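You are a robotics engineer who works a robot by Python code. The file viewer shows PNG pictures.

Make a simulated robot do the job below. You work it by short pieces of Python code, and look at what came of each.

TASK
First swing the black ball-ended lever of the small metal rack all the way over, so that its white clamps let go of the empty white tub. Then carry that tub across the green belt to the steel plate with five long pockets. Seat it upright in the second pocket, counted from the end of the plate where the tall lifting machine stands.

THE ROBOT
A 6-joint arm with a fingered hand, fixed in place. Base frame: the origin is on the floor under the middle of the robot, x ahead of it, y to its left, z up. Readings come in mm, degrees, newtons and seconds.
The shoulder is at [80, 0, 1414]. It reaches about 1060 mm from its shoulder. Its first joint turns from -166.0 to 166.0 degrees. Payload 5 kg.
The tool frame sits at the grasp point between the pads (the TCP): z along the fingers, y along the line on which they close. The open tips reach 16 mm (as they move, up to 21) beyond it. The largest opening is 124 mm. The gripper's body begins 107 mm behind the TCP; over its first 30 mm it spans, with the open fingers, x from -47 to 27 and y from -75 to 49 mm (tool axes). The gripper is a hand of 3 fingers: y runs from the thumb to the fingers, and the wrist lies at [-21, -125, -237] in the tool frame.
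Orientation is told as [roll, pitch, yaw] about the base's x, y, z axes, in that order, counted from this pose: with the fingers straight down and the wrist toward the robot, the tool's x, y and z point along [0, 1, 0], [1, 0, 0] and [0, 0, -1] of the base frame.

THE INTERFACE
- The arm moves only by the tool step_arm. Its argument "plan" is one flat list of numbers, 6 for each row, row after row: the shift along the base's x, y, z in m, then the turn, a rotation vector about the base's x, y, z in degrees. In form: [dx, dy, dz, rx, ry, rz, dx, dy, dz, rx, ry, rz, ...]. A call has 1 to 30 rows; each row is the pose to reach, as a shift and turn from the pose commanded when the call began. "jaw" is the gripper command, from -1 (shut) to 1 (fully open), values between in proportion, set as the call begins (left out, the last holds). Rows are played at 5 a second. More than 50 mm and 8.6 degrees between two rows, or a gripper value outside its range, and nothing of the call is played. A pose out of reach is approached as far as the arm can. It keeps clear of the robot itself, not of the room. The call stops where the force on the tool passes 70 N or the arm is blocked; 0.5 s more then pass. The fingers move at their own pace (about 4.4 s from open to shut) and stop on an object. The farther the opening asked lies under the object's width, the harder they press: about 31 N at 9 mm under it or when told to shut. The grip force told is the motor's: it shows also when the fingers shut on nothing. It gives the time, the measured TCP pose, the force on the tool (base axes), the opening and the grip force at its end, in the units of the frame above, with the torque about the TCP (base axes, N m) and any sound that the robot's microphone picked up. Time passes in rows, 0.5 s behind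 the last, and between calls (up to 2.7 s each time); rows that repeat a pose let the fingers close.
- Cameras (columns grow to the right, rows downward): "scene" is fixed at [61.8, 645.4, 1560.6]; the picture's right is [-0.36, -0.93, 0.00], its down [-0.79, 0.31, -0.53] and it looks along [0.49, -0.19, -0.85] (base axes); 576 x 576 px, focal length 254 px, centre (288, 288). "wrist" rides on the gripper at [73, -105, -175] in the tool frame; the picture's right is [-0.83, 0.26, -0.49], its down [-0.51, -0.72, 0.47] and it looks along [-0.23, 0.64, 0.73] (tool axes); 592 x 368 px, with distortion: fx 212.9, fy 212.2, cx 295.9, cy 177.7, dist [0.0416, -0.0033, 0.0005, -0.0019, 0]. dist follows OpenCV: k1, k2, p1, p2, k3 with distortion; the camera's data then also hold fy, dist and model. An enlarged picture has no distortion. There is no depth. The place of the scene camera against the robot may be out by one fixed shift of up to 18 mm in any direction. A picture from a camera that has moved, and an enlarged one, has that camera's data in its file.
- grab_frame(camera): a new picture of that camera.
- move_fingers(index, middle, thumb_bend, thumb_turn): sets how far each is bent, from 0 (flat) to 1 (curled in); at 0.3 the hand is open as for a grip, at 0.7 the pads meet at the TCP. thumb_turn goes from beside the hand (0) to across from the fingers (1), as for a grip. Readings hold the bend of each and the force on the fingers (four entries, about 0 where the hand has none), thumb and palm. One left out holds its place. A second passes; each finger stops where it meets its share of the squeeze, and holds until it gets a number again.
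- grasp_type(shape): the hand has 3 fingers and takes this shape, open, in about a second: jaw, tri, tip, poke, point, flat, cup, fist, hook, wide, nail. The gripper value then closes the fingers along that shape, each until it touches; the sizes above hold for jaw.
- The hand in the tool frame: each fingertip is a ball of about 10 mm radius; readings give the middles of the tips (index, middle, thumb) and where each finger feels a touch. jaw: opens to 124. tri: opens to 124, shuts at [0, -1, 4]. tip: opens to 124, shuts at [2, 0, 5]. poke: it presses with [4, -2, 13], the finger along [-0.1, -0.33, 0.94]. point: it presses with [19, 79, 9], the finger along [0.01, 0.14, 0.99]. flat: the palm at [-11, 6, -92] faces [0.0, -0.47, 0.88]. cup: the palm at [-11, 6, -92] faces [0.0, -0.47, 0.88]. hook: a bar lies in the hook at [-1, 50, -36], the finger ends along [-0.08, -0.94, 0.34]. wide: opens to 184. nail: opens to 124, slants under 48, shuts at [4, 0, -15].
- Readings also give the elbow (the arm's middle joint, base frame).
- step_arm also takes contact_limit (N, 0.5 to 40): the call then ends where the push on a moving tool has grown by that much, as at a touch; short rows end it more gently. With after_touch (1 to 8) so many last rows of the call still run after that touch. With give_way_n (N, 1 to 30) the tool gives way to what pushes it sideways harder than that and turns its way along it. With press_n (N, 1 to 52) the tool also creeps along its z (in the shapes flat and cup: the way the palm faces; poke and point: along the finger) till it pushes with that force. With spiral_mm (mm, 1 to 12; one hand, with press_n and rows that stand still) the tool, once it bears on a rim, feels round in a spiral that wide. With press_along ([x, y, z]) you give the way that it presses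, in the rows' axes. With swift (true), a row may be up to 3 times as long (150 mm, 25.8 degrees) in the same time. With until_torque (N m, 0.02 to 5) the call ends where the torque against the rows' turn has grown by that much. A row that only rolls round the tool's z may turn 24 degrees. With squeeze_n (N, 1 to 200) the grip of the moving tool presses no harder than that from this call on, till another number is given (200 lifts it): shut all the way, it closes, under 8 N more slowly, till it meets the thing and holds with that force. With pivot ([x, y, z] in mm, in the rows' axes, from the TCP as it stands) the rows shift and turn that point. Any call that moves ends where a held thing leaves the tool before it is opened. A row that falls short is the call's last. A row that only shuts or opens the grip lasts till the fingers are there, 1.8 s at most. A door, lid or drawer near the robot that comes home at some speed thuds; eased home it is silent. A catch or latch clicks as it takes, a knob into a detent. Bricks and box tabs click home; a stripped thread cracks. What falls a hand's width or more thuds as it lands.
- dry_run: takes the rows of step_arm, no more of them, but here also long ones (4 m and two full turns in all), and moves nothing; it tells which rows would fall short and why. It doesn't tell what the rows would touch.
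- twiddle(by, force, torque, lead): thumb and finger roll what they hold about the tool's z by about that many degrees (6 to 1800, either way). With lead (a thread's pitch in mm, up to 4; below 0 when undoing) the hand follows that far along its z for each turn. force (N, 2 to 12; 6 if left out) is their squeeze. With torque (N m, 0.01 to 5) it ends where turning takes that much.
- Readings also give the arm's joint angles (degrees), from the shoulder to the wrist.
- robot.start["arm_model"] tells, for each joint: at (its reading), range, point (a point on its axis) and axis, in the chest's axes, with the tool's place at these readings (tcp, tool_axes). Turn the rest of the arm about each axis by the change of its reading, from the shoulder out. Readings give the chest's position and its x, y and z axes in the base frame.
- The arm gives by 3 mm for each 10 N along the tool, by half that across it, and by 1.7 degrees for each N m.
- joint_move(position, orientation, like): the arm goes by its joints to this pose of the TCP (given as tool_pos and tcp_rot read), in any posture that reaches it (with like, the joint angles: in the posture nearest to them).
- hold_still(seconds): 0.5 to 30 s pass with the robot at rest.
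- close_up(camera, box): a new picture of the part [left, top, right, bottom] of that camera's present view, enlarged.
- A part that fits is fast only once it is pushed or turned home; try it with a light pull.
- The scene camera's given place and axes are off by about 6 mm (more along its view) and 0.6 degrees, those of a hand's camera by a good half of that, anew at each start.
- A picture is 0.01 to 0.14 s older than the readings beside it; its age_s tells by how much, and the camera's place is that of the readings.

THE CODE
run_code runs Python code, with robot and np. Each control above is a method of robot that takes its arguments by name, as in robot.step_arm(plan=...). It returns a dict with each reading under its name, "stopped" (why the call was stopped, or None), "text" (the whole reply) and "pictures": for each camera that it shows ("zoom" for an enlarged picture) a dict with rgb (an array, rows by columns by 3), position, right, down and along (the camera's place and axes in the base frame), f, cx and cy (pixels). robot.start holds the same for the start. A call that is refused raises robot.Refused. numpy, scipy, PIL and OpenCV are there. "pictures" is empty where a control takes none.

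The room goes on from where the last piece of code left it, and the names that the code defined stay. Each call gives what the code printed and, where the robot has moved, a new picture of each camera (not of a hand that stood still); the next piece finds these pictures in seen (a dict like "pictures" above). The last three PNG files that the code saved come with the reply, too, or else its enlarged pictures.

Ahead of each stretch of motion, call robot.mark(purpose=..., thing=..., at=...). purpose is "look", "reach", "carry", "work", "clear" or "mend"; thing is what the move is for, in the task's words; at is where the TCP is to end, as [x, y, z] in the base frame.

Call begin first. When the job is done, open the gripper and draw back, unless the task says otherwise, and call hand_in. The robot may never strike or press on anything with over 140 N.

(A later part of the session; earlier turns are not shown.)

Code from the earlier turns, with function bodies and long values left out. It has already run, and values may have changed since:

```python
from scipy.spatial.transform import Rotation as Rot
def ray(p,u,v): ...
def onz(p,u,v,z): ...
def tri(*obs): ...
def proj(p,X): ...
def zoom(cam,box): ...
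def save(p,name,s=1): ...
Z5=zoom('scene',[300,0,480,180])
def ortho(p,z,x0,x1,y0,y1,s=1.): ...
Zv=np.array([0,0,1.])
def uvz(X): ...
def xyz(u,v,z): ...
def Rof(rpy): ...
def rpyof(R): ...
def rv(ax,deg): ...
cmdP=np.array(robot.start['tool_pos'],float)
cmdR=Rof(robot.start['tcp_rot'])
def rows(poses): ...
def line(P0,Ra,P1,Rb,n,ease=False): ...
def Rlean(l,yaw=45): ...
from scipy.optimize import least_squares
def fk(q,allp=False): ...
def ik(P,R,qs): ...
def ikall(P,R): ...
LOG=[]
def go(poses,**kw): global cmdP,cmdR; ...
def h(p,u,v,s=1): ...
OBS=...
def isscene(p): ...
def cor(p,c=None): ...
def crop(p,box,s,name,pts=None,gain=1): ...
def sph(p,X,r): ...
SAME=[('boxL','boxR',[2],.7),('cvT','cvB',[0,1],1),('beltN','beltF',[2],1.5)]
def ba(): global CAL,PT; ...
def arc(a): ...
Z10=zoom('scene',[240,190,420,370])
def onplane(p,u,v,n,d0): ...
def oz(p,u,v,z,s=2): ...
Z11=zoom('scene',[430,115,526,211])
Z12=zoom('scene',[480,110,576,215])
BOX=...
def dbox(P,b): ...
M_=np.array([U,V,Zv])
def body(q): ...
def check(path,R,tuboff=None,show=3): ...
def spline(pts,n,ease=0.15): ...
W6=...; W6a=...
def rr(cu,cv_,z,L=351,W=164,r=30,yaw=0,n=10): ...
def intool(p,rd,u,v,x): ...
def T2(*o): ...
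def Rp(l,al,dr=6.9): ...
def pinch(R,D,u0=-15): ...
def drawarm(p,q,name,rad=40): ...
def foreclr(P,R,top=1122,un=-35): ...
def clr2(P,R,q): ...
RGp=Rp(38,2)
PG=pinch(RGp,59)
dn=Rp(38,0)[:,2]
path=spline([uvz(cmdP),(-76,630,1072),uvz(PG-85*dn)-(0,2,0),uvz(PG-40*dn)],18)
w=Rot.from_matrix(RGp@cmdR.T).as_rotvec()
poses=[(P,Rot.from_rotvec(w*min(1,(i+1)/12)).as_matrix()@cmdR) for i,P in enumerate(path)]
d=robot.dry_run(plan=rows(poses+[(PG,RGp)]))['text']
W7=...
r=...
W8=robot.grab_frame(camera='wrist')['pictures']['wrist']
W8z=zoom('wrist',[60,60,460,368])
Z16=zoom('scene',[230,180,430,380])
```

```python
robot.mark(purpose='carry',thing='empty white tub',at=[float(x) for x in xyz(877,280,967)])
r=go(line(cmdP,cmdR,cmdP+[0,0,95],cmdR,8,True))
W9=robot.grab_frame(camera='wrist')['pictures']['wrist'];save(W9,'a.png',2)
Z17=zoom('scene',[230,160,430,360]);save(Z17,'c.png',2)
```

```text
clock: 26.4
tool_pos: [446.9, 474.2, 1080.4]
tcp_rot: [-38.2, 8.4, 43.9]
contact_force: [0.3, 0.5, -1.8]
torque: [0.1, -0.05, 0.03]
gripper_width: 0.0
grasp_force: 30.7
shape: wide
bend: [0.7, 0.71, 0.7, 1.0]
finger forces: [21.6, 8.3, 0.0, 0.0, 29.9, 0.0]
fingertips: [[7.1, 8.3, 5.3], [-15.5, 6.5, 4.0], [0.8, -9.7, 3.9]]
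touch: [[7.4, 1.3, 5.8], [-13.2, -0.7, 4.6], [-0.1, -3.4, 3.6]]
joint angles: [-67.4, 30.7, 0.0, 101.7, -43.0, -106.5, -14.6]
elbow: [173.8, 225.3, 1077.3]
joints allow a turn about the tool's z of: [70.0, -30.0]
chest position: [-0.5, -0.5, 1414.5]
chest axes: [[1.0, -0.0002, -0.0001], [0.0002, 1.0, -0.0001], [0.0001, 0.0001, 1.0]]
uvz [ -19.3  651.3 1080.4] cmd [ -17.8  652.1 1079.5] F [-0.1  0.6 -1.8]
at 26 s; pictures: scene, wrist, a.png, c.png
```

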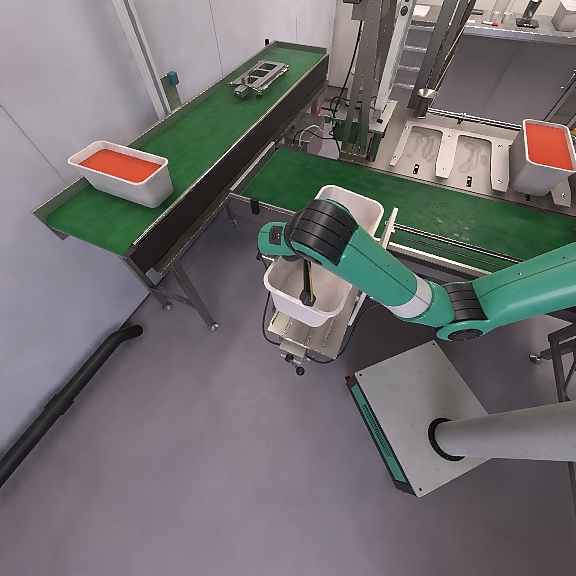

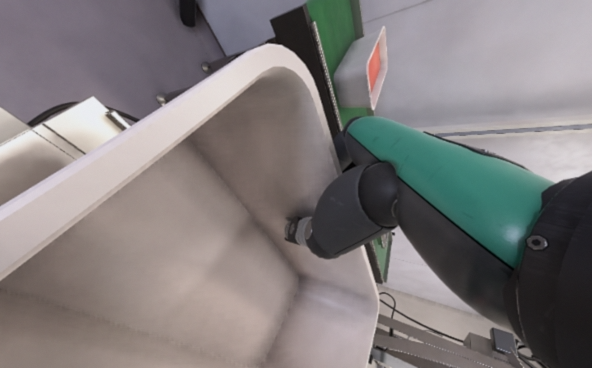

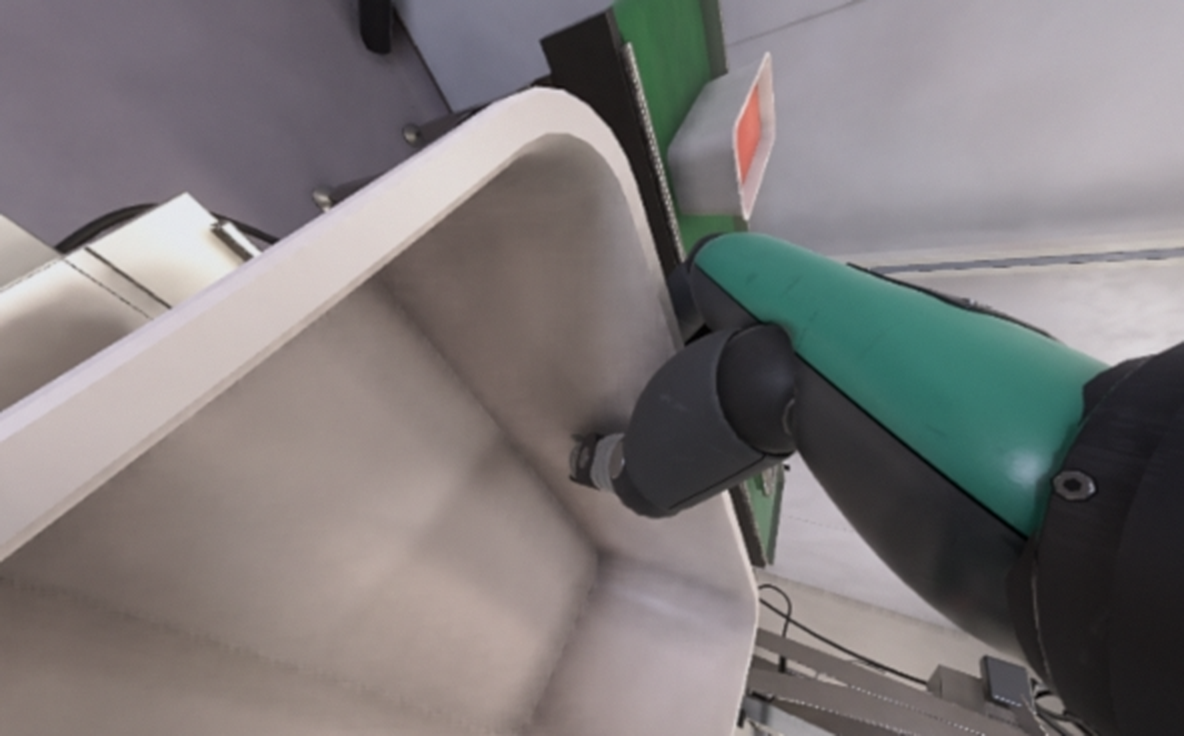

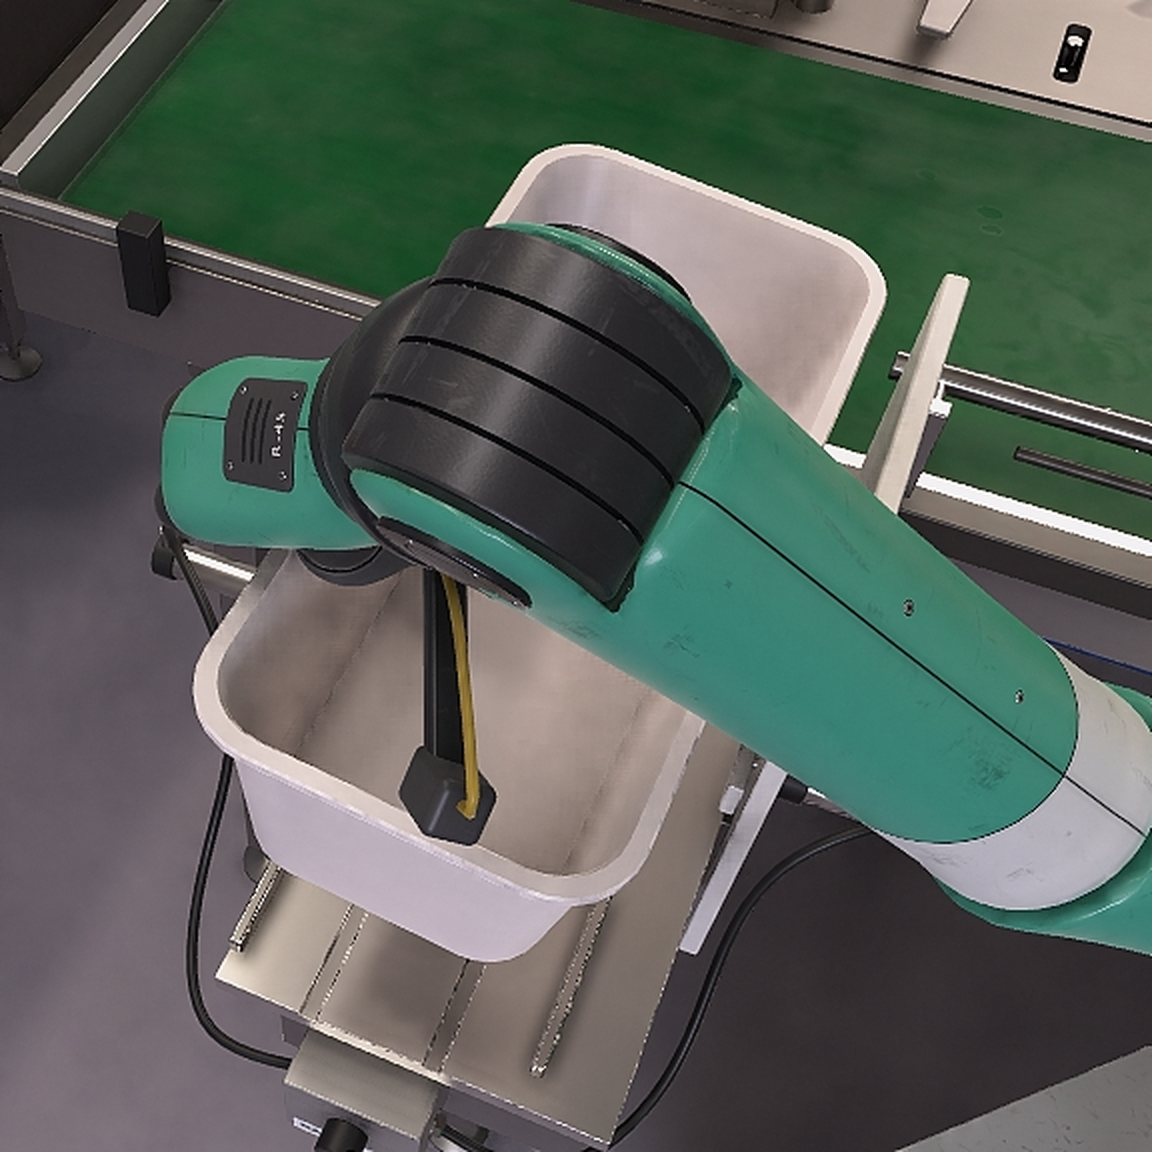

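```python
DIM=dict(L=353.,W=165.,r=36.,w=7.)
def sdf(p,L,W,r):
    q=np.abs(p)-[L/2-r,W/2-r];return np.linalg.norm(np.maximum(q,0))+min(q.max(),0)-r
def curve(L,W,r,z=0):
    P=[]
    for su,sv,a0 in [(1,1,0),(-1,1,90),(-1,-1,180),(1,-1,270)]:
        for a in np.radians(np.linspace(a0,a0+90,10)): P.append([su*(L/2-r)+r*np.cos(a),sv*(W/2-r)+r*np.sin(a),z])
    P=np.array(P+[P[0]])
    return np.concatenate([np.linspace(a,b_,max(1,int(np.linalg.norm(a-b_)/8)),endpoint=False) for a,b_ in zip(P[:-1],P[1:])]+[P[:1]])
def place(C,x): return (C@Rot.from_rotvec(np.radians(x[3:6])).as_matrix().T+x[:3])@M_
def fitrim(obs,x0,dims=False,prior=None):
    rays=[(ray(cor(p),u/2,v/2),k,p['f']) for p,k,pts in obs for u,v in pts]
    def f(x):
        L,W,r,w=x[6:10] if dims else DIM.values()
        Cs={'o':place(curve(L,W,r),x),'i':place(curve(L-2*w,W-2*w,r-w),x)};res=[]
        for (o,d),k,ff in rays:
            X=Cs[k]-o;X/=np.linalg.norm(X,axis=1)[:,None];A=X[:-1]-d;B=X[1:]-X[:-1]
            t=np.clip(-(A*B).sum(1)/(B*B).sum(1),0,1);E=A+B*t[:,None];n=np.linalg.norm(E,axis=1);i=n.argmin()
            res.append(n[i]*np.sign(np.cross(B[i],E[i])@d)/(0.002 if ff>500 else 0.005))
        if prior is not None: res+=list((x[:6]-np.array(x0[:6]))/prior)
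        return np.array(res)
    s=least_squares(f,np.r_[x0,list(DIM.values())] if dims else np.array(x0,float),loss='soft_l1',f_scale=2)
    print('fit',np.round(s.x,1).tolist(),'rms',round(float(np.sqrt((s.fun**2).mean())),2));return s.x
x=fitrim([(Z10,'o',[(455,195),(195,665),(250,802),(480,893),(632,823),(826,300),(570,150),(770,210),(497,153),(822,244),(175,725),(575,897)]),
 (Z10,'i',[(470,205),(212,668),(612,820),(806,300),(260,780),(690,202)]),
 (W7,'i',[(360,415),(200,600),(100,715),(515,259)]),(W7,'o',[(590,328),(625,395),(705,552),(712,640),(703,710),(505,230)]),
 (W6,'o',[(540,272),(635,407)]),(W6a,'o',[(10,309),(390,524),(600,631),(720,691),(806,450),(792,600)])],[1,581.7,1040,0,0,0],True,np.array([50,50,50,.1,.1,1]))
DIM=dict(zip(DIM,x[6:]))
x9=fitrim([(Z17,'o',[(500,205),(545,153),(640,157),(820,226),(878,267),(865,355),(830,432),(685,745),(645,845),(595,893),(500,882),(270,782),(195,700),(235,603)]),
 (W9,'i',[(20,542),(200,406),(400,250),(560,132)]),(W9,'o',[(545,87),(645,205),(680,335),(740,520),(757,620),(744,715)])],[0,581,1135,0,0,0])
crop(Z17,(0,0,576,576),2,'a.png',proj(cor(Z17),place(curve(DIM['L'],DIM['W'],DIM['r']),x9)))
```

```text
fit [2.0, 582.0, 1039.5, -0.0, -0.0, 0.1, 354.8, 164.3, 32.6, 6.6] rms 0.83
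fit [0.1, 576.4, 1129.5, 4.0, -0.5, -2.7] rms 0.97
at 26 s; pictures: a.png
```

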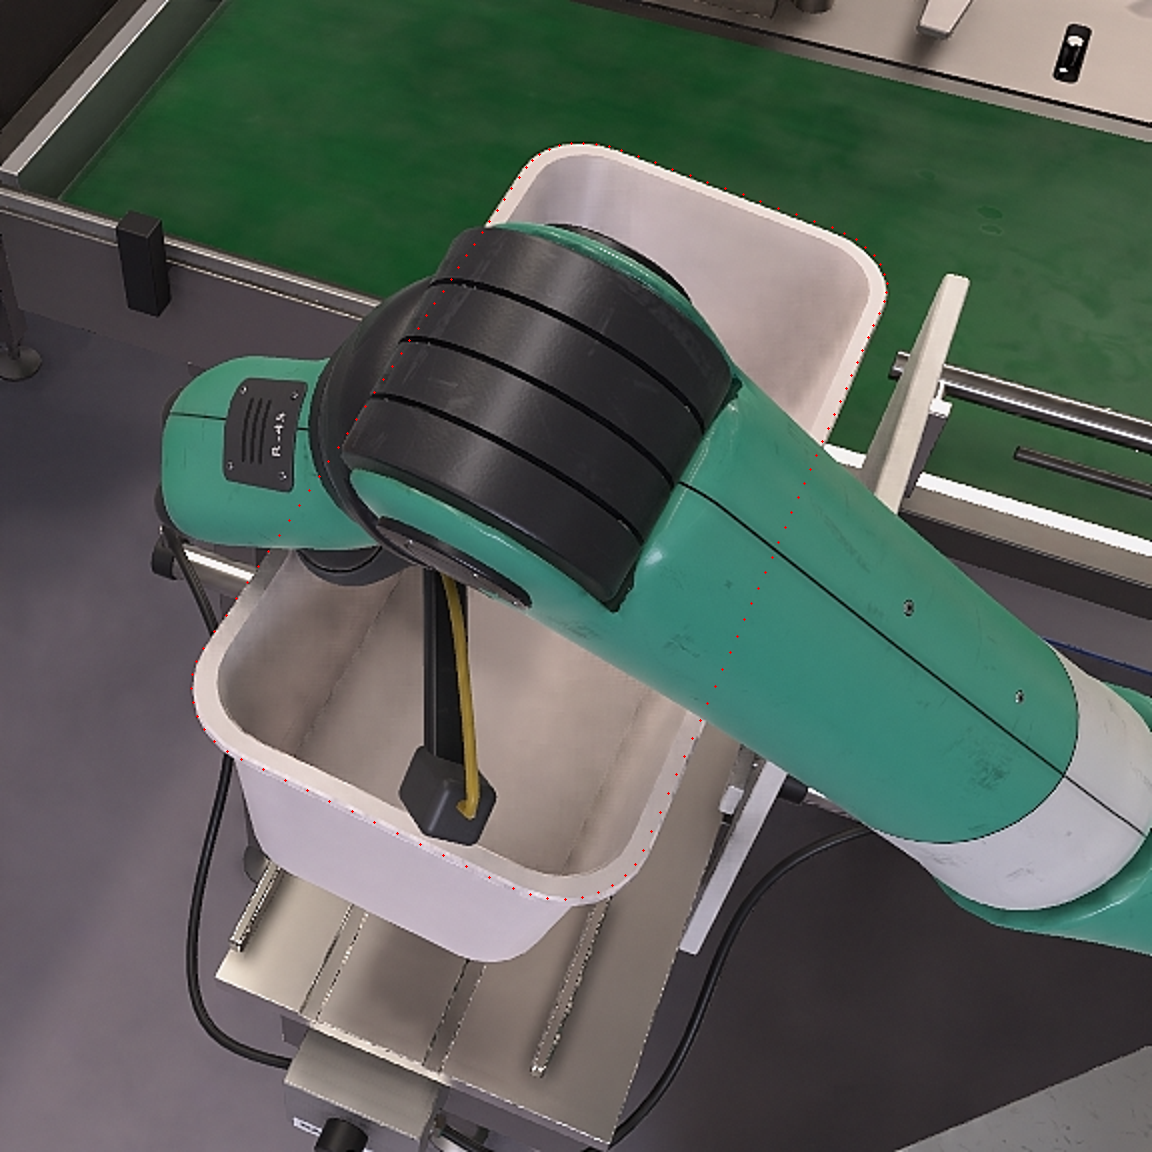

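```python
def sethold(x,rd):
    global HP,HR
    R=Rof(rd['tcp_rot']);P=np.array(rd['tool_pos'])
    HP=R.T@(x[:3]@M_-P);HR=R.T@M_.T@Rot.from_rotvec(np.radians(x[3:6])).as_matrix()
def toolfor(u,v,z,rot=(0,0,0)):
    R=M_.T@Rot.from_rotvec(np.radians(rot)).as_matrix()@HR.T
    return xyz(u,v,z)-R@HP,R
sethold(x9,LOG[-1])
TUB=np.concatenate([curve(355,165,33),curve(355,165,33,-6)]+[curve(346-2*d*.121,156-2*d*.121,28,-d) for d in (10,30,50,70,90,110,121)])
def check2(poses,show=1):
    q=np.array(LOG[-1]['joint angles'])
    for i,(P,R) in enumerate(poses):
        q,e=ik(P,R,q);S=body(q)
        T=(P+(TUB@HR.T+HP)@R.T)@M_.T
        m=min((float(dbox(M_@c,BOX['rail']))-rr_,n) for c,rr_,n in S)
        mg=min((float(dbox(M_@c,BOX['guard']))-rr_,n) for c,rr_,n in S if n!='fore')
        if i%show==0 or i==len(poses)-1: print(i,uvz(P),q[[1,3,5]],round(e),'fore',clr2(P,R,q)[0],mg[1],round(mg[0]),'rail',round(m[0]),{k:round(float(dbox(T,b_).min())) for k,b_ in BOX.items()})
Pend,Rend=toolfor(850,210,1095);print(uvz(Pend),rpyof(Rend))
Rmid=rv(Zv,2.7)@cmdR
pts=[uvz(cmdP),(-8,645,1128),(50,636,1156),(150,634,1170),(280,634,1178),(380,622,1180),(455,550,1178),(560,420,1160),(700,312,1112),uvz(Pend)]
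path=spline(pts,30,0.14)
def slerp(Ra,Rb,t): return Rot.from_rotvec(Rot.from_matrix(Rb@Ra.T).as_rotvec()*np.clip(t,0,1)).as_matrix()@Ra
poses=[(P,slerp(slerp(cmdR,Rmid,(i+1)/4),Rend,(i-15)/11)) for i,P in enumerate(path)]
check2(poses+[toolfor(897,210,1021)])
print(max(np.linalg.norm(np.diff([cmdP]+path,axis=0),axis=1)))
print(robot.dry_run(plan=rows(poses))['text'])
```

```text
[ 826.9  280.3 1041. ] [-37.7  12.4  46.6]
0 [ -17.4  650.9 1089.9] [  31.3  102.4 -107. ] 0 fore 39 elbow 110 rail 224 {'guard': 19, 'rail': 101, 'mach': 488, 'tub3': 698, 'belt': 124}
1 [ -14.4  648.3 1109.4] [  32.4  104.2 -108.7] 0 fore 41 elbow 103 rail 227 {'guard': 28, 'rail': 103, 'mach': 485, 'tub3': 697, 'belt': 137}
2 [  -2.2  643.2 1134.8] [  33.6  107.1 -111. ] 0 fore 40 elbow 95 rail 226 {'guard': 29, 'rail': 105, 'mach': 472, 'tub3': 690, 'belt': 153}
3 [  32.   637.5 1151.1] [  33.5  111.  -112.1] 0 fore 32 elbow 90 rail 212 {'guard': 29, 'rail': 98, 'mach': 438, 'tub3': 664, 'belt': 158}
4 [  69.9  635.3 1160.1] [  33.3  113.5 -112.4] 0 fore 29 elbow 86 rail 195 {'guard': 29, 'rail': 97, 'mach': 400, 'tub3': 638, 'belt': 163}
5 [ 108.6  634.4 1165.8] [  33.2  115.1 -112.1] 0 fore 28 elbow 83 rail 176 {'guard': 30, 'rail': 102, 'mach': 361, 'tub3': 612, 'belt': 169}
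6 [ 147.6  634.  1169.8] [  33.3  116.1 -111.6] 0 fore 27 elbow 80 rail 158 {'guard': 29, 'rail': 105, 'mach': 322, 'tub3': 586, 'belt': 172}
7 [ 186.6  634.  1173. ] [  33.5  116.4 -110.8] 0 fore 26 elbow 78 rail 139 {'guard': 30, 'rail': 108, 'mach': 283, 'tub3': 563, 'belt': 175}
8 [ 225.7  634.  1175.6] [  34.   116.1 -109.8] 0 fore 26 elbow 77 rail 122 {'guard': 30, 'rail': 110, 'mach': 244, 'tub3': 540, 'belt': 178}
9 [ 264.8  634.  1177.5] [  34.6  115.2 -108.5] 0 fore 27 elbow 76 rail 106 {'guard': 30, 'rail': 112, 'mach': 205, 'tub3': 519, 'belt': 179}
10 [ 303.9  633.2 1178.7] [  35.3  113.8 -107.1] 0 fore 29 elbow 76 rail 91 {'guard': 33, 'rail': 113, 'mach': 166, 'tub3': 498, 'belt': 180}
11 [ 342.8  629.1 1179.6] [  36.   112.5 -105.8] 0 fore 34 elbow 78 rail 79 {'guard': 50, 'rail': 112, 'mach': 127, 'tub3': 476, 'belt': 181}
12 [ 381.2  621.7 1180. ] [  36.6  111.3 -104.5] 0 fore 42 elbow 83 rail 69 {'guard': 78, 'rail': 111, 'mach': 89, 'tub3': 454, 'belt': 181}
13 [ 413.1  599.9 1179.6] [  36.1  112.5 -104.6] 0 fore 62 elbow 95 rail 58 {'guard': 102, 'rail': 108, 'mach': 57, 'tub3': 423, 'belt': 181}
14 [ 438.3  569.9 1178.7] [  34.8  115.1 -105.5] 0 fore 86 elbow 112 rail 46 {'guard': 125, 'rail': 108, 'mach': 36, 'tub3': 387, 'belt': 180}
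15 [ 463.7  540.2 1177.5] [  33.8  117.  -106.2] 0 fore 112 elbow 130 rail 38 {'guard': 150, 'rail': 110, 'mach': 34, 'tub3': 352, 'belt': 179}
16 [ 488.1  509.7 1174.8] [  32.9  118.5 -106.9] 0 fore 138 elbow 149 rail 31 {'guard': 174, 'rail': 116, 'mach': 53, 'tub3': 316, 'belt': 177}
17 [ 511.2  478.4 1170.7] [  32.   119.6 -107.3] 0 fore 165 elbow 169 rail 27 {'guard': 197, 'rail': 125, 'mach': 82, 'tub3': 280, 'belt': 174}
18 [ 534.9  447.7 1165.6] [  31.2  120.  -107.4] 0 fore 192 elbow 189 rail 23 {'guard': 223, 'rail': 136, 'mach': 113, 'tub3': 246, 'belt': 170}
19 [ 560.9  419.1 1159.8] [  30.9  119.2 -106.8] 0 fore 218 elbow 209 rail 22 {'guard': 252, 'rail': 152, 'mach': 141, 'tub3': 215, 'belt': 165}
20 [ 588.6  392.3 1152.7] [  31.   117.4 -105.8] 0 fore 242 elbow 227 rail 22 {'guard': 282, 'rail': 172, 'mach': 167, 'tub3': 187, 'belt': 158}
21 [ 616.8  366.6 1143.9] [  31.2  114.9 -104.2] 0 fore 264 elbow 245 rail 23 {'guard': 314, 'rail': 193, 'mach': 193, 'tub3': 160, 'belt': 150}
22 [ 646.1  342.9 1133.5] [  31.8  111.5 -102.2] 0 fore 285 upper 260 rail 26 {'guard': 347, 'rail': 217, 'mach': 216, 'tub3': 134, 'belt': 141}
23 [ 677.3  322.6 1121.4] [ 32.8 106.9 -99.6] 0 fore 303 upper 273 rail 30 {'guard': 382, 'rail': 244, 'mach': 236, 'tub3': 111, 'belt': 130}
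24 [ 710.7  308.  1107.3] [ 34.4 101.  -96.2] 0 fore 318 upper 283 rail 38 {'guard': 416, 'rail': 274, 'mach': 250, 'tub3': 93, 'belt': 117}
25 [ 744.2  296.4 1090.6] [ 36.3  94.3 -92.3] 0 fore 331 upper 292 rail 48 {'guard': 451, 'rail': 305, 'mach': 262, 'tub3': 79, 'belt': 101}
26 [ 776.7  287.5 1072.2] [ 38.5  86.8 -87.9] 0 fore 343 upper 300 rail 62 {'guard': 484, 'rail': 335, 'mach': 270, 'tub3': 68, 'belt': 83}
27 [ 801.3  282.8 1057.2] [ 40.5  80.5 -84.1] 0 fore 351 upper 306 rail 75 {'guard': 509, 'rail': 358, 'mach': 275, 'tub3': 62, 'belt': 68}
28 [ 818.   280.9 1046.6] [ 42.   75.8 -81.3] 0 fore 356 upper 310 rail 85 {'guard': 525, 'rail': 372, 'mach': 277, 'tub3': 58, 'belt': 58}
29 [ 826.9  280.3 1041. ] [ 42.9  73.1 -79.7] 0 fore 359 upper 312 rail 92 {'guard': 533, 'rail': 379, 'mach': 277, 'tub3': 57, 'belt': 52}
30 [873.9 280.3 967. ] [ 48.3  51.2 -64.7] 0 fore 371 upper 323 rail 129 {'guard': 578, 'rail': 415, 'mach': 277, 'tub3': 44, 'belt': 46}
39.14251146508399
every row is in reach
fingertips at the last pose, as now bent (base frame): [[784.0, -380.0, 1032.0], [797.0, -391.0, 1046.0], [776.0, -395.0, 1041.0]]
at 26 s; pictures: scene, wrist
```

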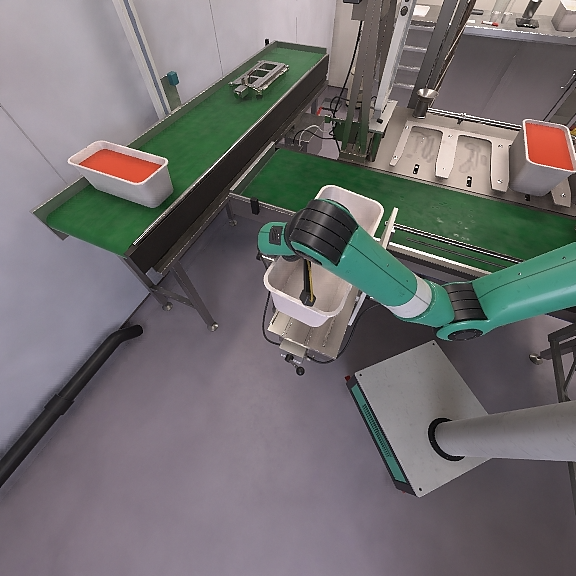

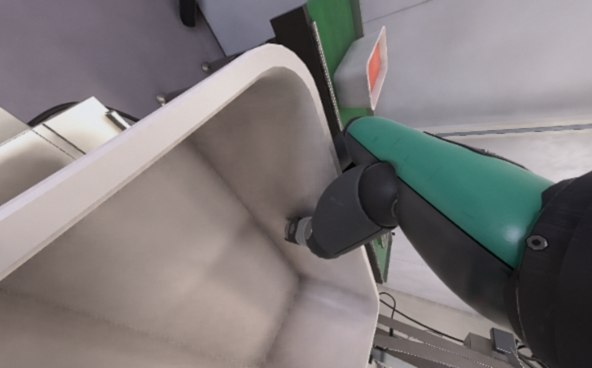

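```python
Pend,Rend=toolfor(865,210,1085)
pts=[uvz(cmdP),(-8,645,1128),(50,636,1156),(150,634,1170),(280,633,1184),(375,619,1196),(455,545,1202),(575,432,1192),(715,322,1135),uvz(Pend)]
path=spline(pts,30,0.14)
poses=[(P,slerp(slerp(cmdR,Rmid,(i+1)/4),Rend,(i-16)/10)) for i,P in enumerate(path)]
check2(poses,3)
d=robot.dry_run(plan=rows(poses))['text'];print(d)
if 'every row' in d:
    robot.mark(purpose='carry',thing='empty white tub',at=[float(x) for x in toolfor(897,210,1021)[0]])
    r=go(poses)
    W10=robot.grab_frame(camera='wrist')['pictures']['wrist'];save(W10,'a.png',2)
    Z18=zoom('scene',[416,60,576,220]);save(Z18,'c.png',2)
    W10a=zoom('wrist',[0,0,320,200]);save(W10a,'b.png',2)
```

```text
0 [ -17.3  650.8 1090.2] [  31.3  102.4 -107.1] 0 fore 39 elbow 110 rail 224 {'guard': 19, 'rail': 101, 'mach': 488, 'tub3': 698, 'belt': 124}
3 [  34.   637.2 1151.7] [  33.5  111.2 -112.1] 0 fore 32 elbow 90 rail 211 {'guard': 29, 'rail': 98, 'mach': 436, 'tub3': 663, 'belt': 158}
6 [ 152.3  634.  1170.3] [  33.3  116.2 -111.5] 0 fore 26 elbow 80 rail 155 {'guard': 29, 'rail': 106, 'mach': 317, 'tub3': 583, 'belt': 173}
9 [ 271.6  633.1 1183. ] [  35.3  115.1 -108.9] 0 fore 27 elbow 73 rail 104 {'guard': 31, 'rail': 117, 'mach': 198, 'tub3': 515, 'belt': 185}
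12 [ 388.2  613.2 1197.3] [  38.1  112.3 -106.8] 0 fore 47 elbow 78 rail 71 {'guard': 85, 'rail': 126, 'mach': 81, 'tub3': 448, 'belt': 199}
15 [ 472.5  528.5 1201.7] [  36.3  117.9 -109.5] 0 fore 121 elbow 127 rail 47 {'guard': 162, 'rail': 136, 'mach': 40, 'tub3': 345, 'belt': 203}
18 [ 559.2  445.9 1194.1] [  35.9  117.1 -109. ] 0 fore 203 elbow 190 rail 45 {'guard': 250, 'rail': 173, 'mach': 115, 'tub3': 252, 'belt': 197}
21 [ 647.   368.4 1169.8] [  36.4  110.1 -104.7] 0 fore 275 upper 248 rail 47 {'guard': 347, 'rail': 231, 'mach': 191, 'tub3': 171, 'belt': 176}
24 [ 739.2  311.2 1120.2] [ 38.5  95.5 -95. ] 0 fore 327 upper 287 rail 61 {'guard': 443, 'rail': 304, 'mach': 247, 'tub3': 99, 'belt': 129}
27 [ 820.   283.8 1052.7] [ 42.7  75.5 -81.6] 0 fore 357 upper 310 rail 90 {'guard': 526, 'rail': 376, 'mach': 274, 'tub3': 62, 'belt': 64}
29 [ 841.9  280.3 1031. ] [ 44.7  68.2 -76.8] 0 fore 364 upper 315 rail 103 {'guard': 547, 'rail': 392, 'mach': 277, 'tub3': 56, 'belt': 45}
every row is in reach
fingertips at the last pose, as now bent (base frame): [[795.0, -391.0, 1022.0], [808.0, -402.0, 1036.0], [786.0, -405.0, 1031.0]]
clock: 32.9
tool_pos: [791.0, -396.1, 1031.8]
tcp_rot: [-37.9, 12.2, 46.6]
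contact_force: [0.3, 0.1, -1.6]
torque: [0.15, -0.13, -0.02]
gripper_width: 0.0
grasp_force: 31.1
shape: wide
bend: [0.7, 0.71, 0.7, 1.0]
finger forces: [22.3, 8.7, 0.0, 0.1, 31.0, 0.0]
fingertips: [[10.2, 6.3, 4.9], [-16.1, 5.4, 4.7], [0.8, -9.7, 3.9]]
touch: [[10.4, 0.9, 4.7], [-15.6, -0.7, 4.4], [1.0, -2.6, 2.5]]
joint angles: [33.0, 44.4, 0.0, 69.1, 21.6, -77.3, -94.1]
elbow: [349.1, -174.6, 1146.1]
joints allow a turn about the tool's z of: [200.0, -70.0]
the forearm leant on something, up to 10 N
chest position: [-0.5, -0.8, 1414.5]
chest axes: [[1.0, -0.0002, -0.0001], [0.0002, 1.0, 0.0001], [0.0001, -0.0001, 1.0]]
uvz [ 839.4  279.2 1031.8] cmd [ 841.9  280.3 1031. ] F [ 0.1  0.3 -1.6]
at 33 s; pictures: scene, wrist, a.png, c.png, b.png
```

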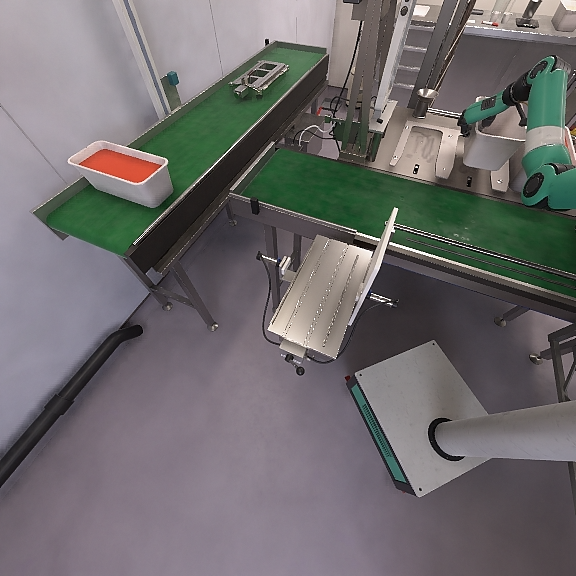

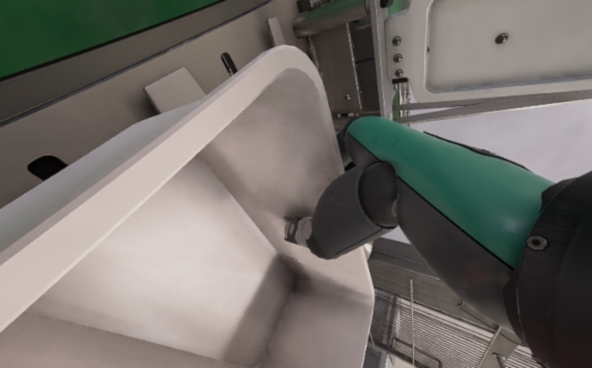

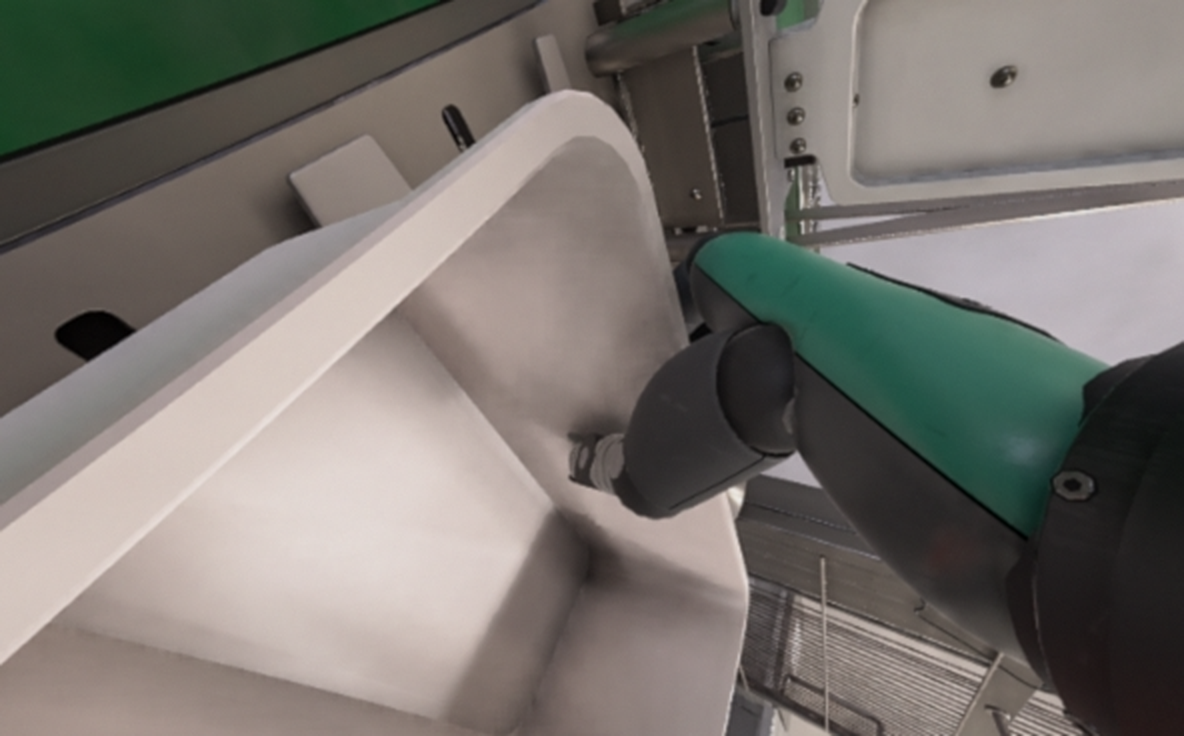

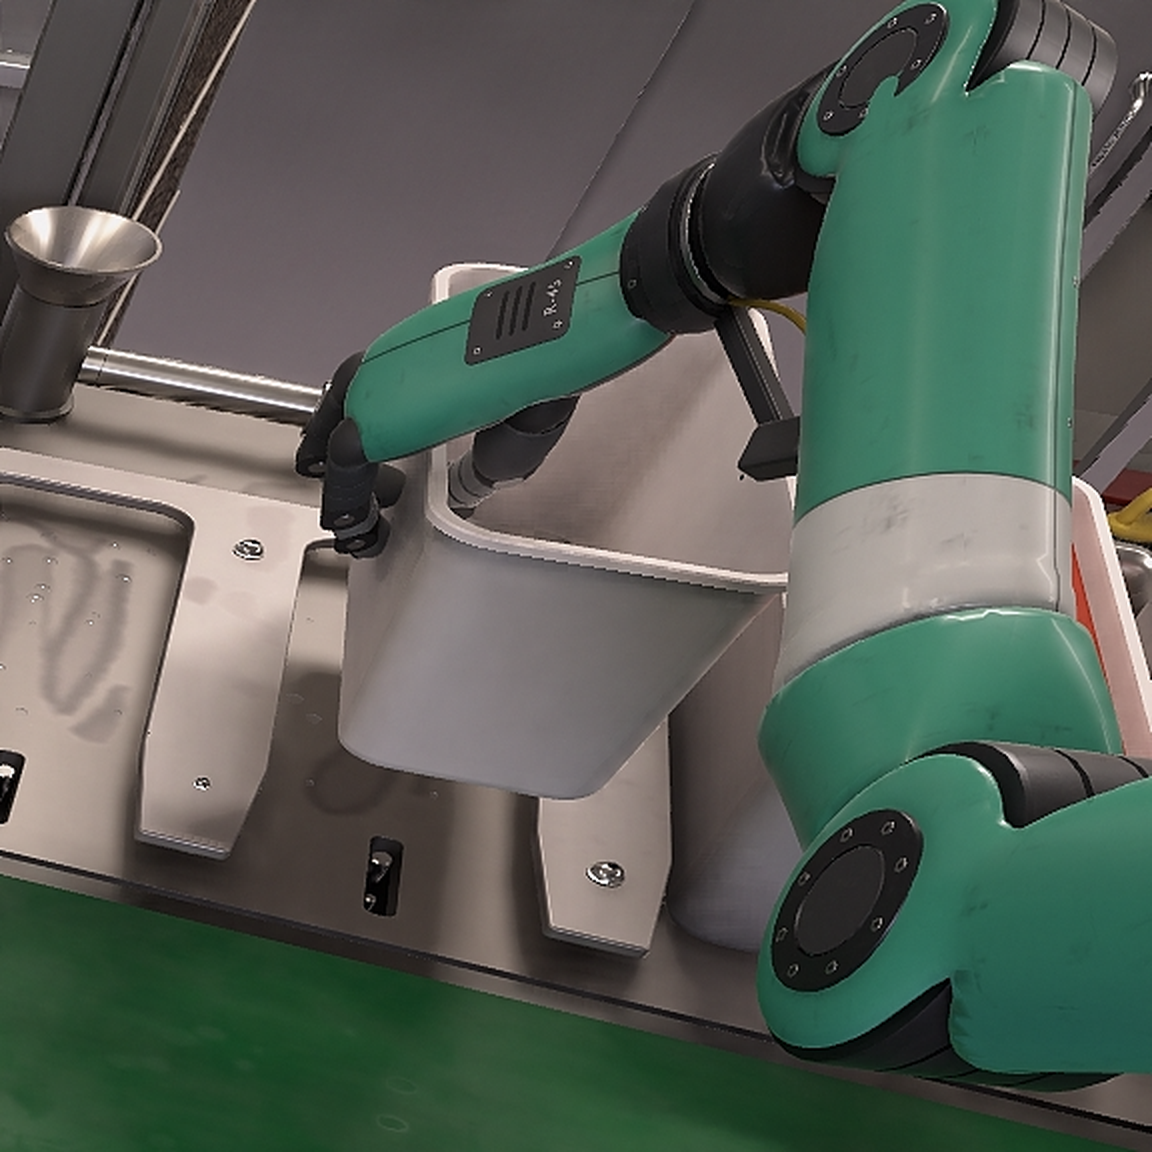

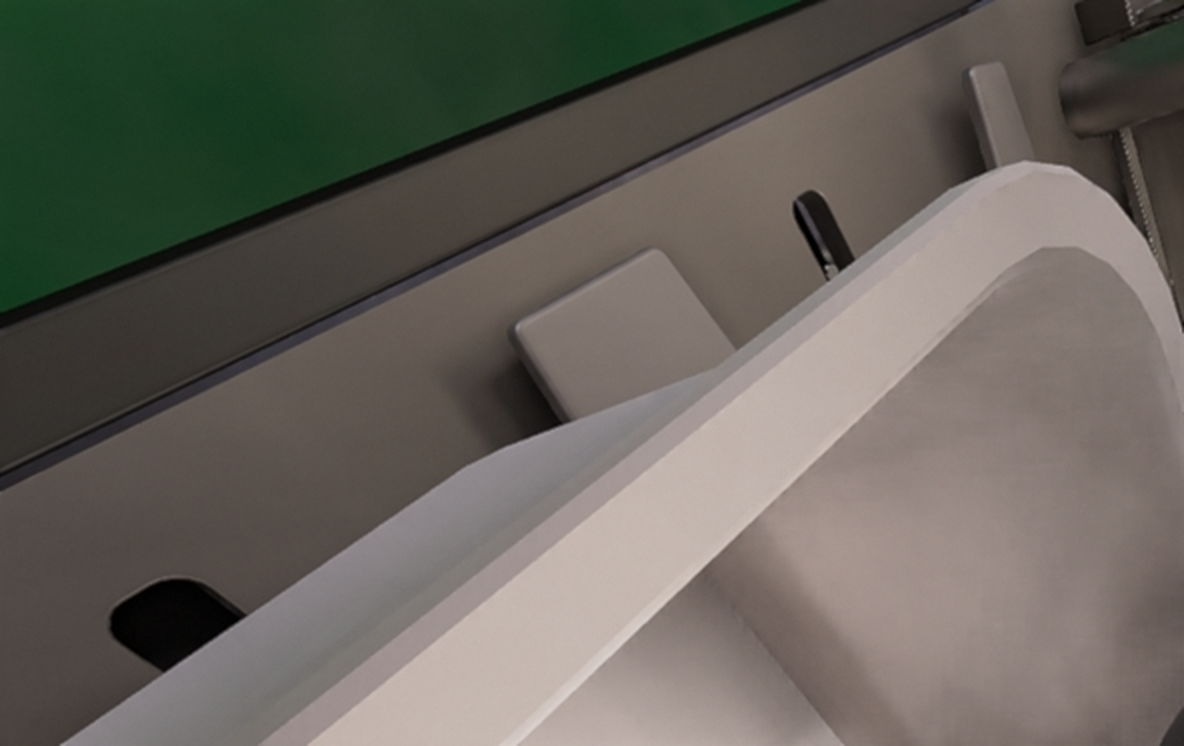

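```python
def foretub(P,R,q):
    q,e=ik(P,R,q);_,_,pts=fk(q,True);f0,wr=pts[3],pts[4];d=(wr-f0)/np.linalg.norm(wr-f0)
    A=np.array([wr-d*t for t in np.arange(0,340,5)]);T=P+(TUB@HR.T+HP)@R.T
    return round(np.linalg.norm(A[:,None]-T[None],axis=2).min()-40),q
q=np.array(LOG[-2]['joint angles']);o=[]
for P,R in poses:
    c,q=foretub(P,R,q);o.append(c)
print('forearm-tub gap',o,'final',foretub(*toolfor(897,210,1021),q)[0])
print('pre',T2((Z11,214,757),(W10a,514,326)),T2((Z11,66,722),(W10a,655,246)))
OBS['tongueR']=[h(Z11,214,757),h(W10a,514,326,2)]
OBS['tongueL']=[h(Z11,66,722),h(W10a,655,246,2)]
OBS['t0R']=[h(Z5,607,1060),h(W10a,968,68,2)]
OBS['slot2']=[h(Z11,464,866),h(W10a,133,593,3)]
OBS['slot1']=[h(Z5,736,1116),h(W10a,804,191,2)]
SAME+=[('tongueR','tongueL',[2],.5),('tongueR','t0R',[2],1),('slot1','slot2',[2],1)]
ba()
zc=PT['tongueR'][2]
print(zc,[oz(Z11,u,v,zc) for u,v in [(338,265),(277,627),(214,757),(745,340),(733,722),(753,884),(410,237),(680,291),(941,378),(952,775)]])
x3=fitrim([(Z12,'o',[(572,150),(607,510),(720,603),(1080,677),(680,103),(980,161),(1085,240),(1145,470)])],[898,0,1022,0,0,0],prior=np.array([50,50,50,.1,.1,2]))
x10=fitrim([(Z18,'o',[(433,295),(432,490),(500,540),(750,581),(450,264),(520,268),(768,322),(793,490)]),
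 (W10a,'i',[(520,733),(750,522),(960,322),(1060,247)]),(W10,'o',[(655,210),(686,335),(735,525),(748,600),(728,720)])],[865,210,1085,0,0,0])
crop(Z18,(100,80,500,480),2.8,'a.png',proj(cor(Z18),place(np.r_[curve(DIM['L'],DIM['W'],DIM['r']),curve(317,127,22,-119)],x10)))
crop(W10,(0,0,400,368),3,'b.png',proj(cor(W10),place(np.r_[curve(DIM['L'],DIM['W'],DIM['r']),curve(DIM['L']-13.2,DIM['W']-13.2,DIM['r']-6.6),curve(312,122,18,-117)],x10)))
```

```text
forearm-tub gap [37, 29, 18, 9, 3, 0, -2, -4, -4, -3, -2, -1, 0, -3, -6, -7, -5, -3, 1, 7, 15, 24, 34, 46, 59, 72, 85, 95, 101, 104] final 122
pre (array([690.6, 291.4, 924.2]), [2.0, 2.0]) (array([690.9, 337.9, 923.2]), [2.7, 2.7])
[7.29, -9.85, 21.21, 0.28, -0.42, -0.04, -1.74, -0.2, -3.15, 0.08, 0.19, 0.41] (array([ 0.2, -0.1,  0.1]), array([ 0.3, -0.9]))
ball [-233.8  627.8  902.1] [0.7, 0.7, 0.5, 0.2]
boxL [-192.3  619.5  876.4] [0.2, 0.5, 0.8]
boxR [-192.5  550.9  876.5] [0.5, 0.5, 0.6]
labTL [-194.6  615.   833.2] [0.2, 0.3, 0.2]
labBR [-194.4  554.5  819.2] [0.6, 0.2, 0.2]
hub [-211.8  584.3  858. ] [0.2, 0.5, 0.3]
rackc [-173.4  472.8  917.8] [1.0, 2.3, 1.5, 1.4]
footA [  20.2 1233.2    4. ] [0.8, 1.0, 0.3]
footB [  20.5 1599.8    3.1] [0.8, 0.7, 0.5]
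cvT [-117.3 1200.6  896.5] [0.6, 1.3, 0.7]
cvB [-117.1 1200.5  789.9] [0.5, 0.7, 0.9, 1.5]
cvC [ -76.7 1174.1  762.5] [1.0, 1.8, 1.0]
beltN [ 280.8 1047.4  923.9] [0.4, 0.3]
beltF [ 654.5 1048.6  924.1] [0.4, 0.3]
rfoot1 [100.5 584.6   3.9] [0.2, 0.2]
bfoot [304.6 899.7   4.3] [0.3, 0.2, 0.1, 0.8]
scr1 [ 13.7 311.5 300.6] [0.6, 0.5]
scr2 [311.1  13.6 300.5] [0.4, 1.0]
rackL [-172.3  662.6  917.6] [0.4, 0.3]
guardLow [-35.6 466.9 843.2] [0.1, 0.1]
machBase [676.5 625.4 936.8] [0.8, 0.5]
machBaseL [678.3 738.1 934.7] [0.2, 0.1]
tongueR [690.2 292.1 921.1] [0.5, 0.1]
tongueL [690.2 338.1 921. ] [1.1, 0.5]
t0R [690.2 500.4 921. ] [0.9, 0.5]
slot2 [698.8 204.1 900.9] [0.3, 0.1]
slot1 [698.8 413.2 901.2] [0.5, 0.4]
921.0820187019348 [array([1029.7,  279.8,  921.1]), array([775.6, 279.9, 921.1]), array([691.5, 292.4, 921.1]), array([1033.9,  136.9,  921.1]), array([779.7, 136.5, 921.1]), array([690.9, 129.1, 921.1]), array([1062.1,  256.1,  921.1]), array([1061.1,  159.9,  921.1]), array([1034.4,   70.6,  921.1]), array([777.2,  70.5, 921.1])]
fit [905.2, -4.2, 1016.1, 0.0, 0.0, 0.0] rms 0.14
fit [864.7, 209.3, 1087.1, -1.2, 2.2, 0.8] rms 0.5
at 33 s; pictures: a.png, b.png
```

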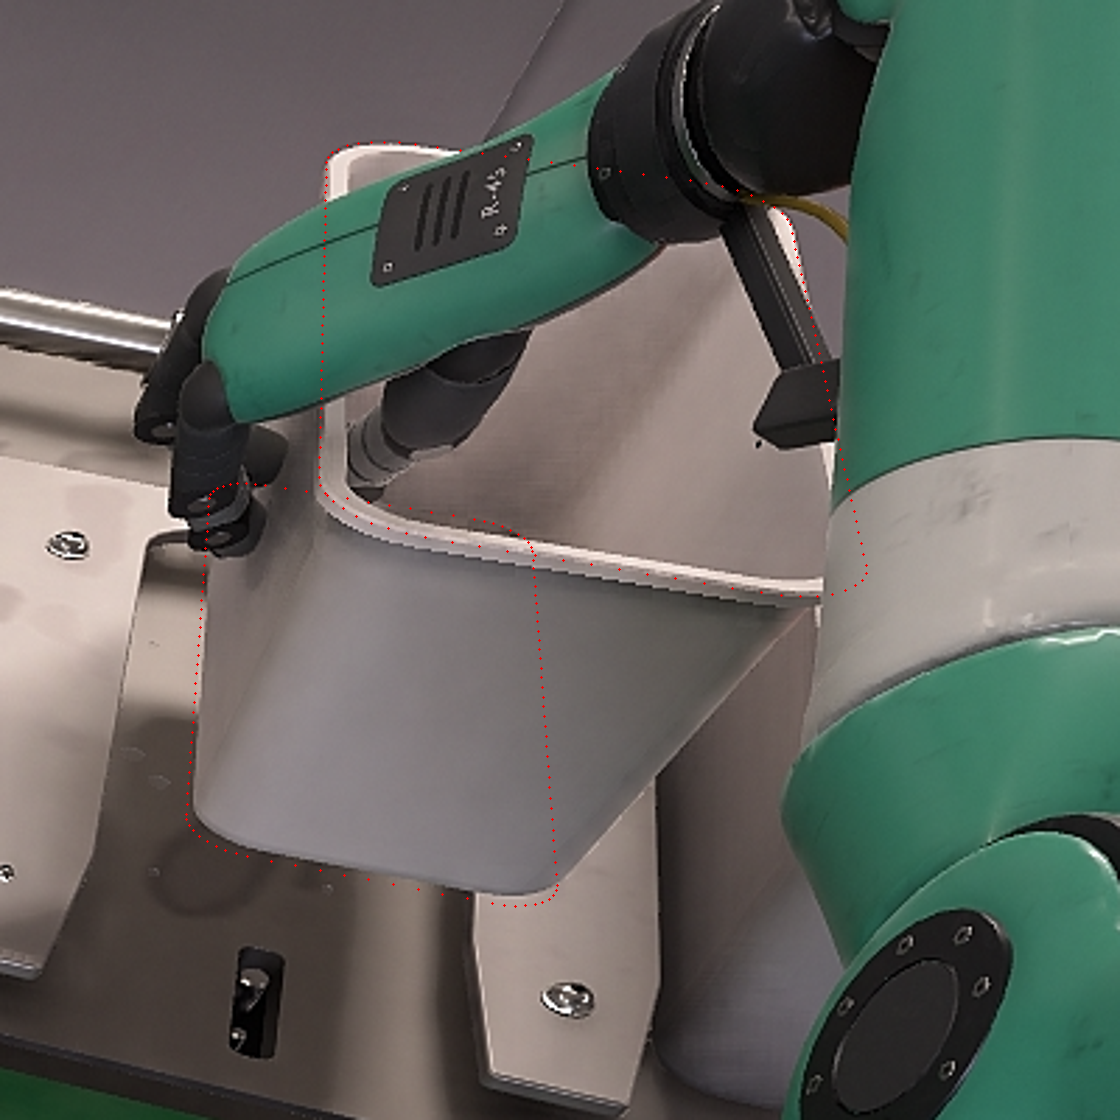

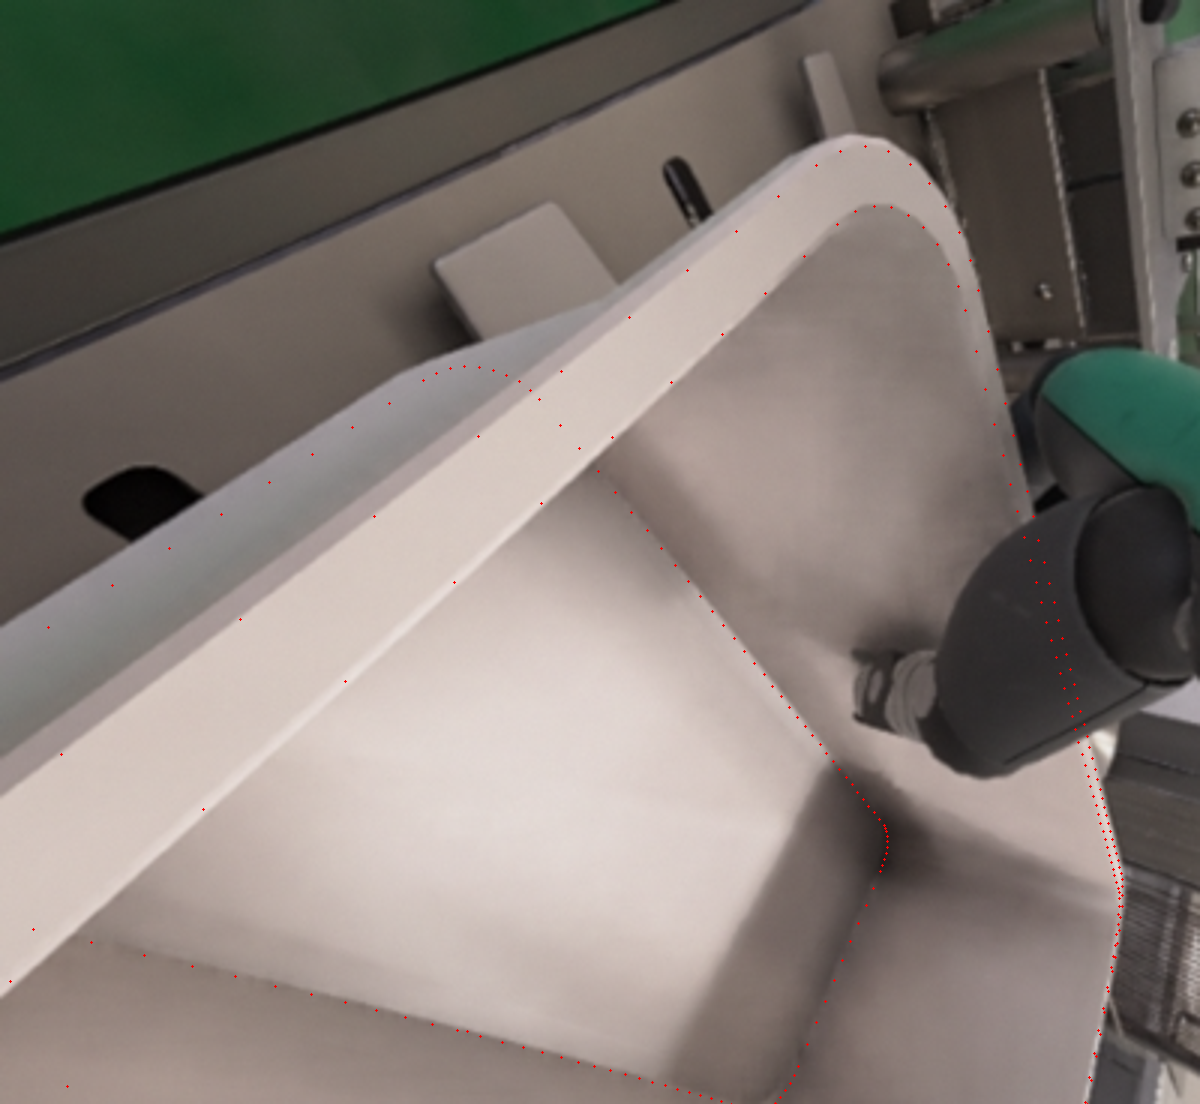

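```python
sethold(x10,LOG[-1])
Pa,Ra=toolfor(884,209.5,1052);Pb,Rb=toolfor(890,209.5,1029)
print(uvz(Pa),uvz(Pb),rpyof(Rb))
poses=line(cmdP,cmdR,Pa,Ra,5)+line(Pa,Ra,Pb,Rb,5)
d=robot.dry_run(plan=rows(poses+[toolfor(903,209.5,1016)]))['text'];print(d)
if 'every row' in d:
    robot.mark(purpose='carry',thing='empty white tub',at=[float(x) for x in toolfor(897,209.5,1021)[0]])
    r=go(poses,contact_limit=3)
    W11=robot.grab_frame(camera='wrist')['pictures']['wrist'];save(W11,'a.png',2)
    Z19=zoom('scene',[426,90,546,210]);save(Z19,'c.png',2)
    W11a=zoom('wrist',[0,0,320,200]);save(W11a,'b.png',2)
```

```text
[861.9 280.9 997.2] [867.9 280.9 974.2] [-40.1  11.1  45.3]
every row is in reach
fingertips at the last pose, as now bent (base frame): [[821.0, -418.0, 951.0], [837.0, -430.0, 967.0], [814.0, -432.0, 961.0]]
clock: 36.0
tool_pos: [811.5, -414.8, 975.6]
tcp_rot: [-39.9, 11.1, 45.6]
contact_force: [0.2, 0.4, -1.1]
torque: [0.15, -0.1, 0.01]
gripper_width: 0.0
grasp_force: 30.7
shape: wide
bend: [0.7, 0.71, 0.7, 1.0]
finger forces: [22.5, 8.8, 0.0, 0.1, 31.0, 0.0]
fingertips: [[10.2, 6.3, 4.9], [-16.1, 5.4, 4.7], [0.8, -9.7, 3.9]]
touch: [[9.4, 0.9, 5.1], [-16.5, -1.1, 4.8], [0.8, -3.7, 2.7]]
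joint angles: [33.5, 45.0, 0.0, 57.8, 24.0, -65.2, -99.2]
elbow: [346.9, -180.2, 1148.2]
joints allow a turn about the tool's z of: [70.0, -40.0]
chest position: [-0.5, -0.8, 1414.5]
chest axes: [[1.0, -0.0002, -0.0001], [0.0002, 1.0, 0.0001], [0.0001, -0.0001, 1.0]]
uvz [867.1 280.5 975.6] cmd [867.9 280.9 974.2] F [-0.1  0.4 -1.1]
at 36 s; pictures: scene, wrist, a.png, c.png, b.png
```

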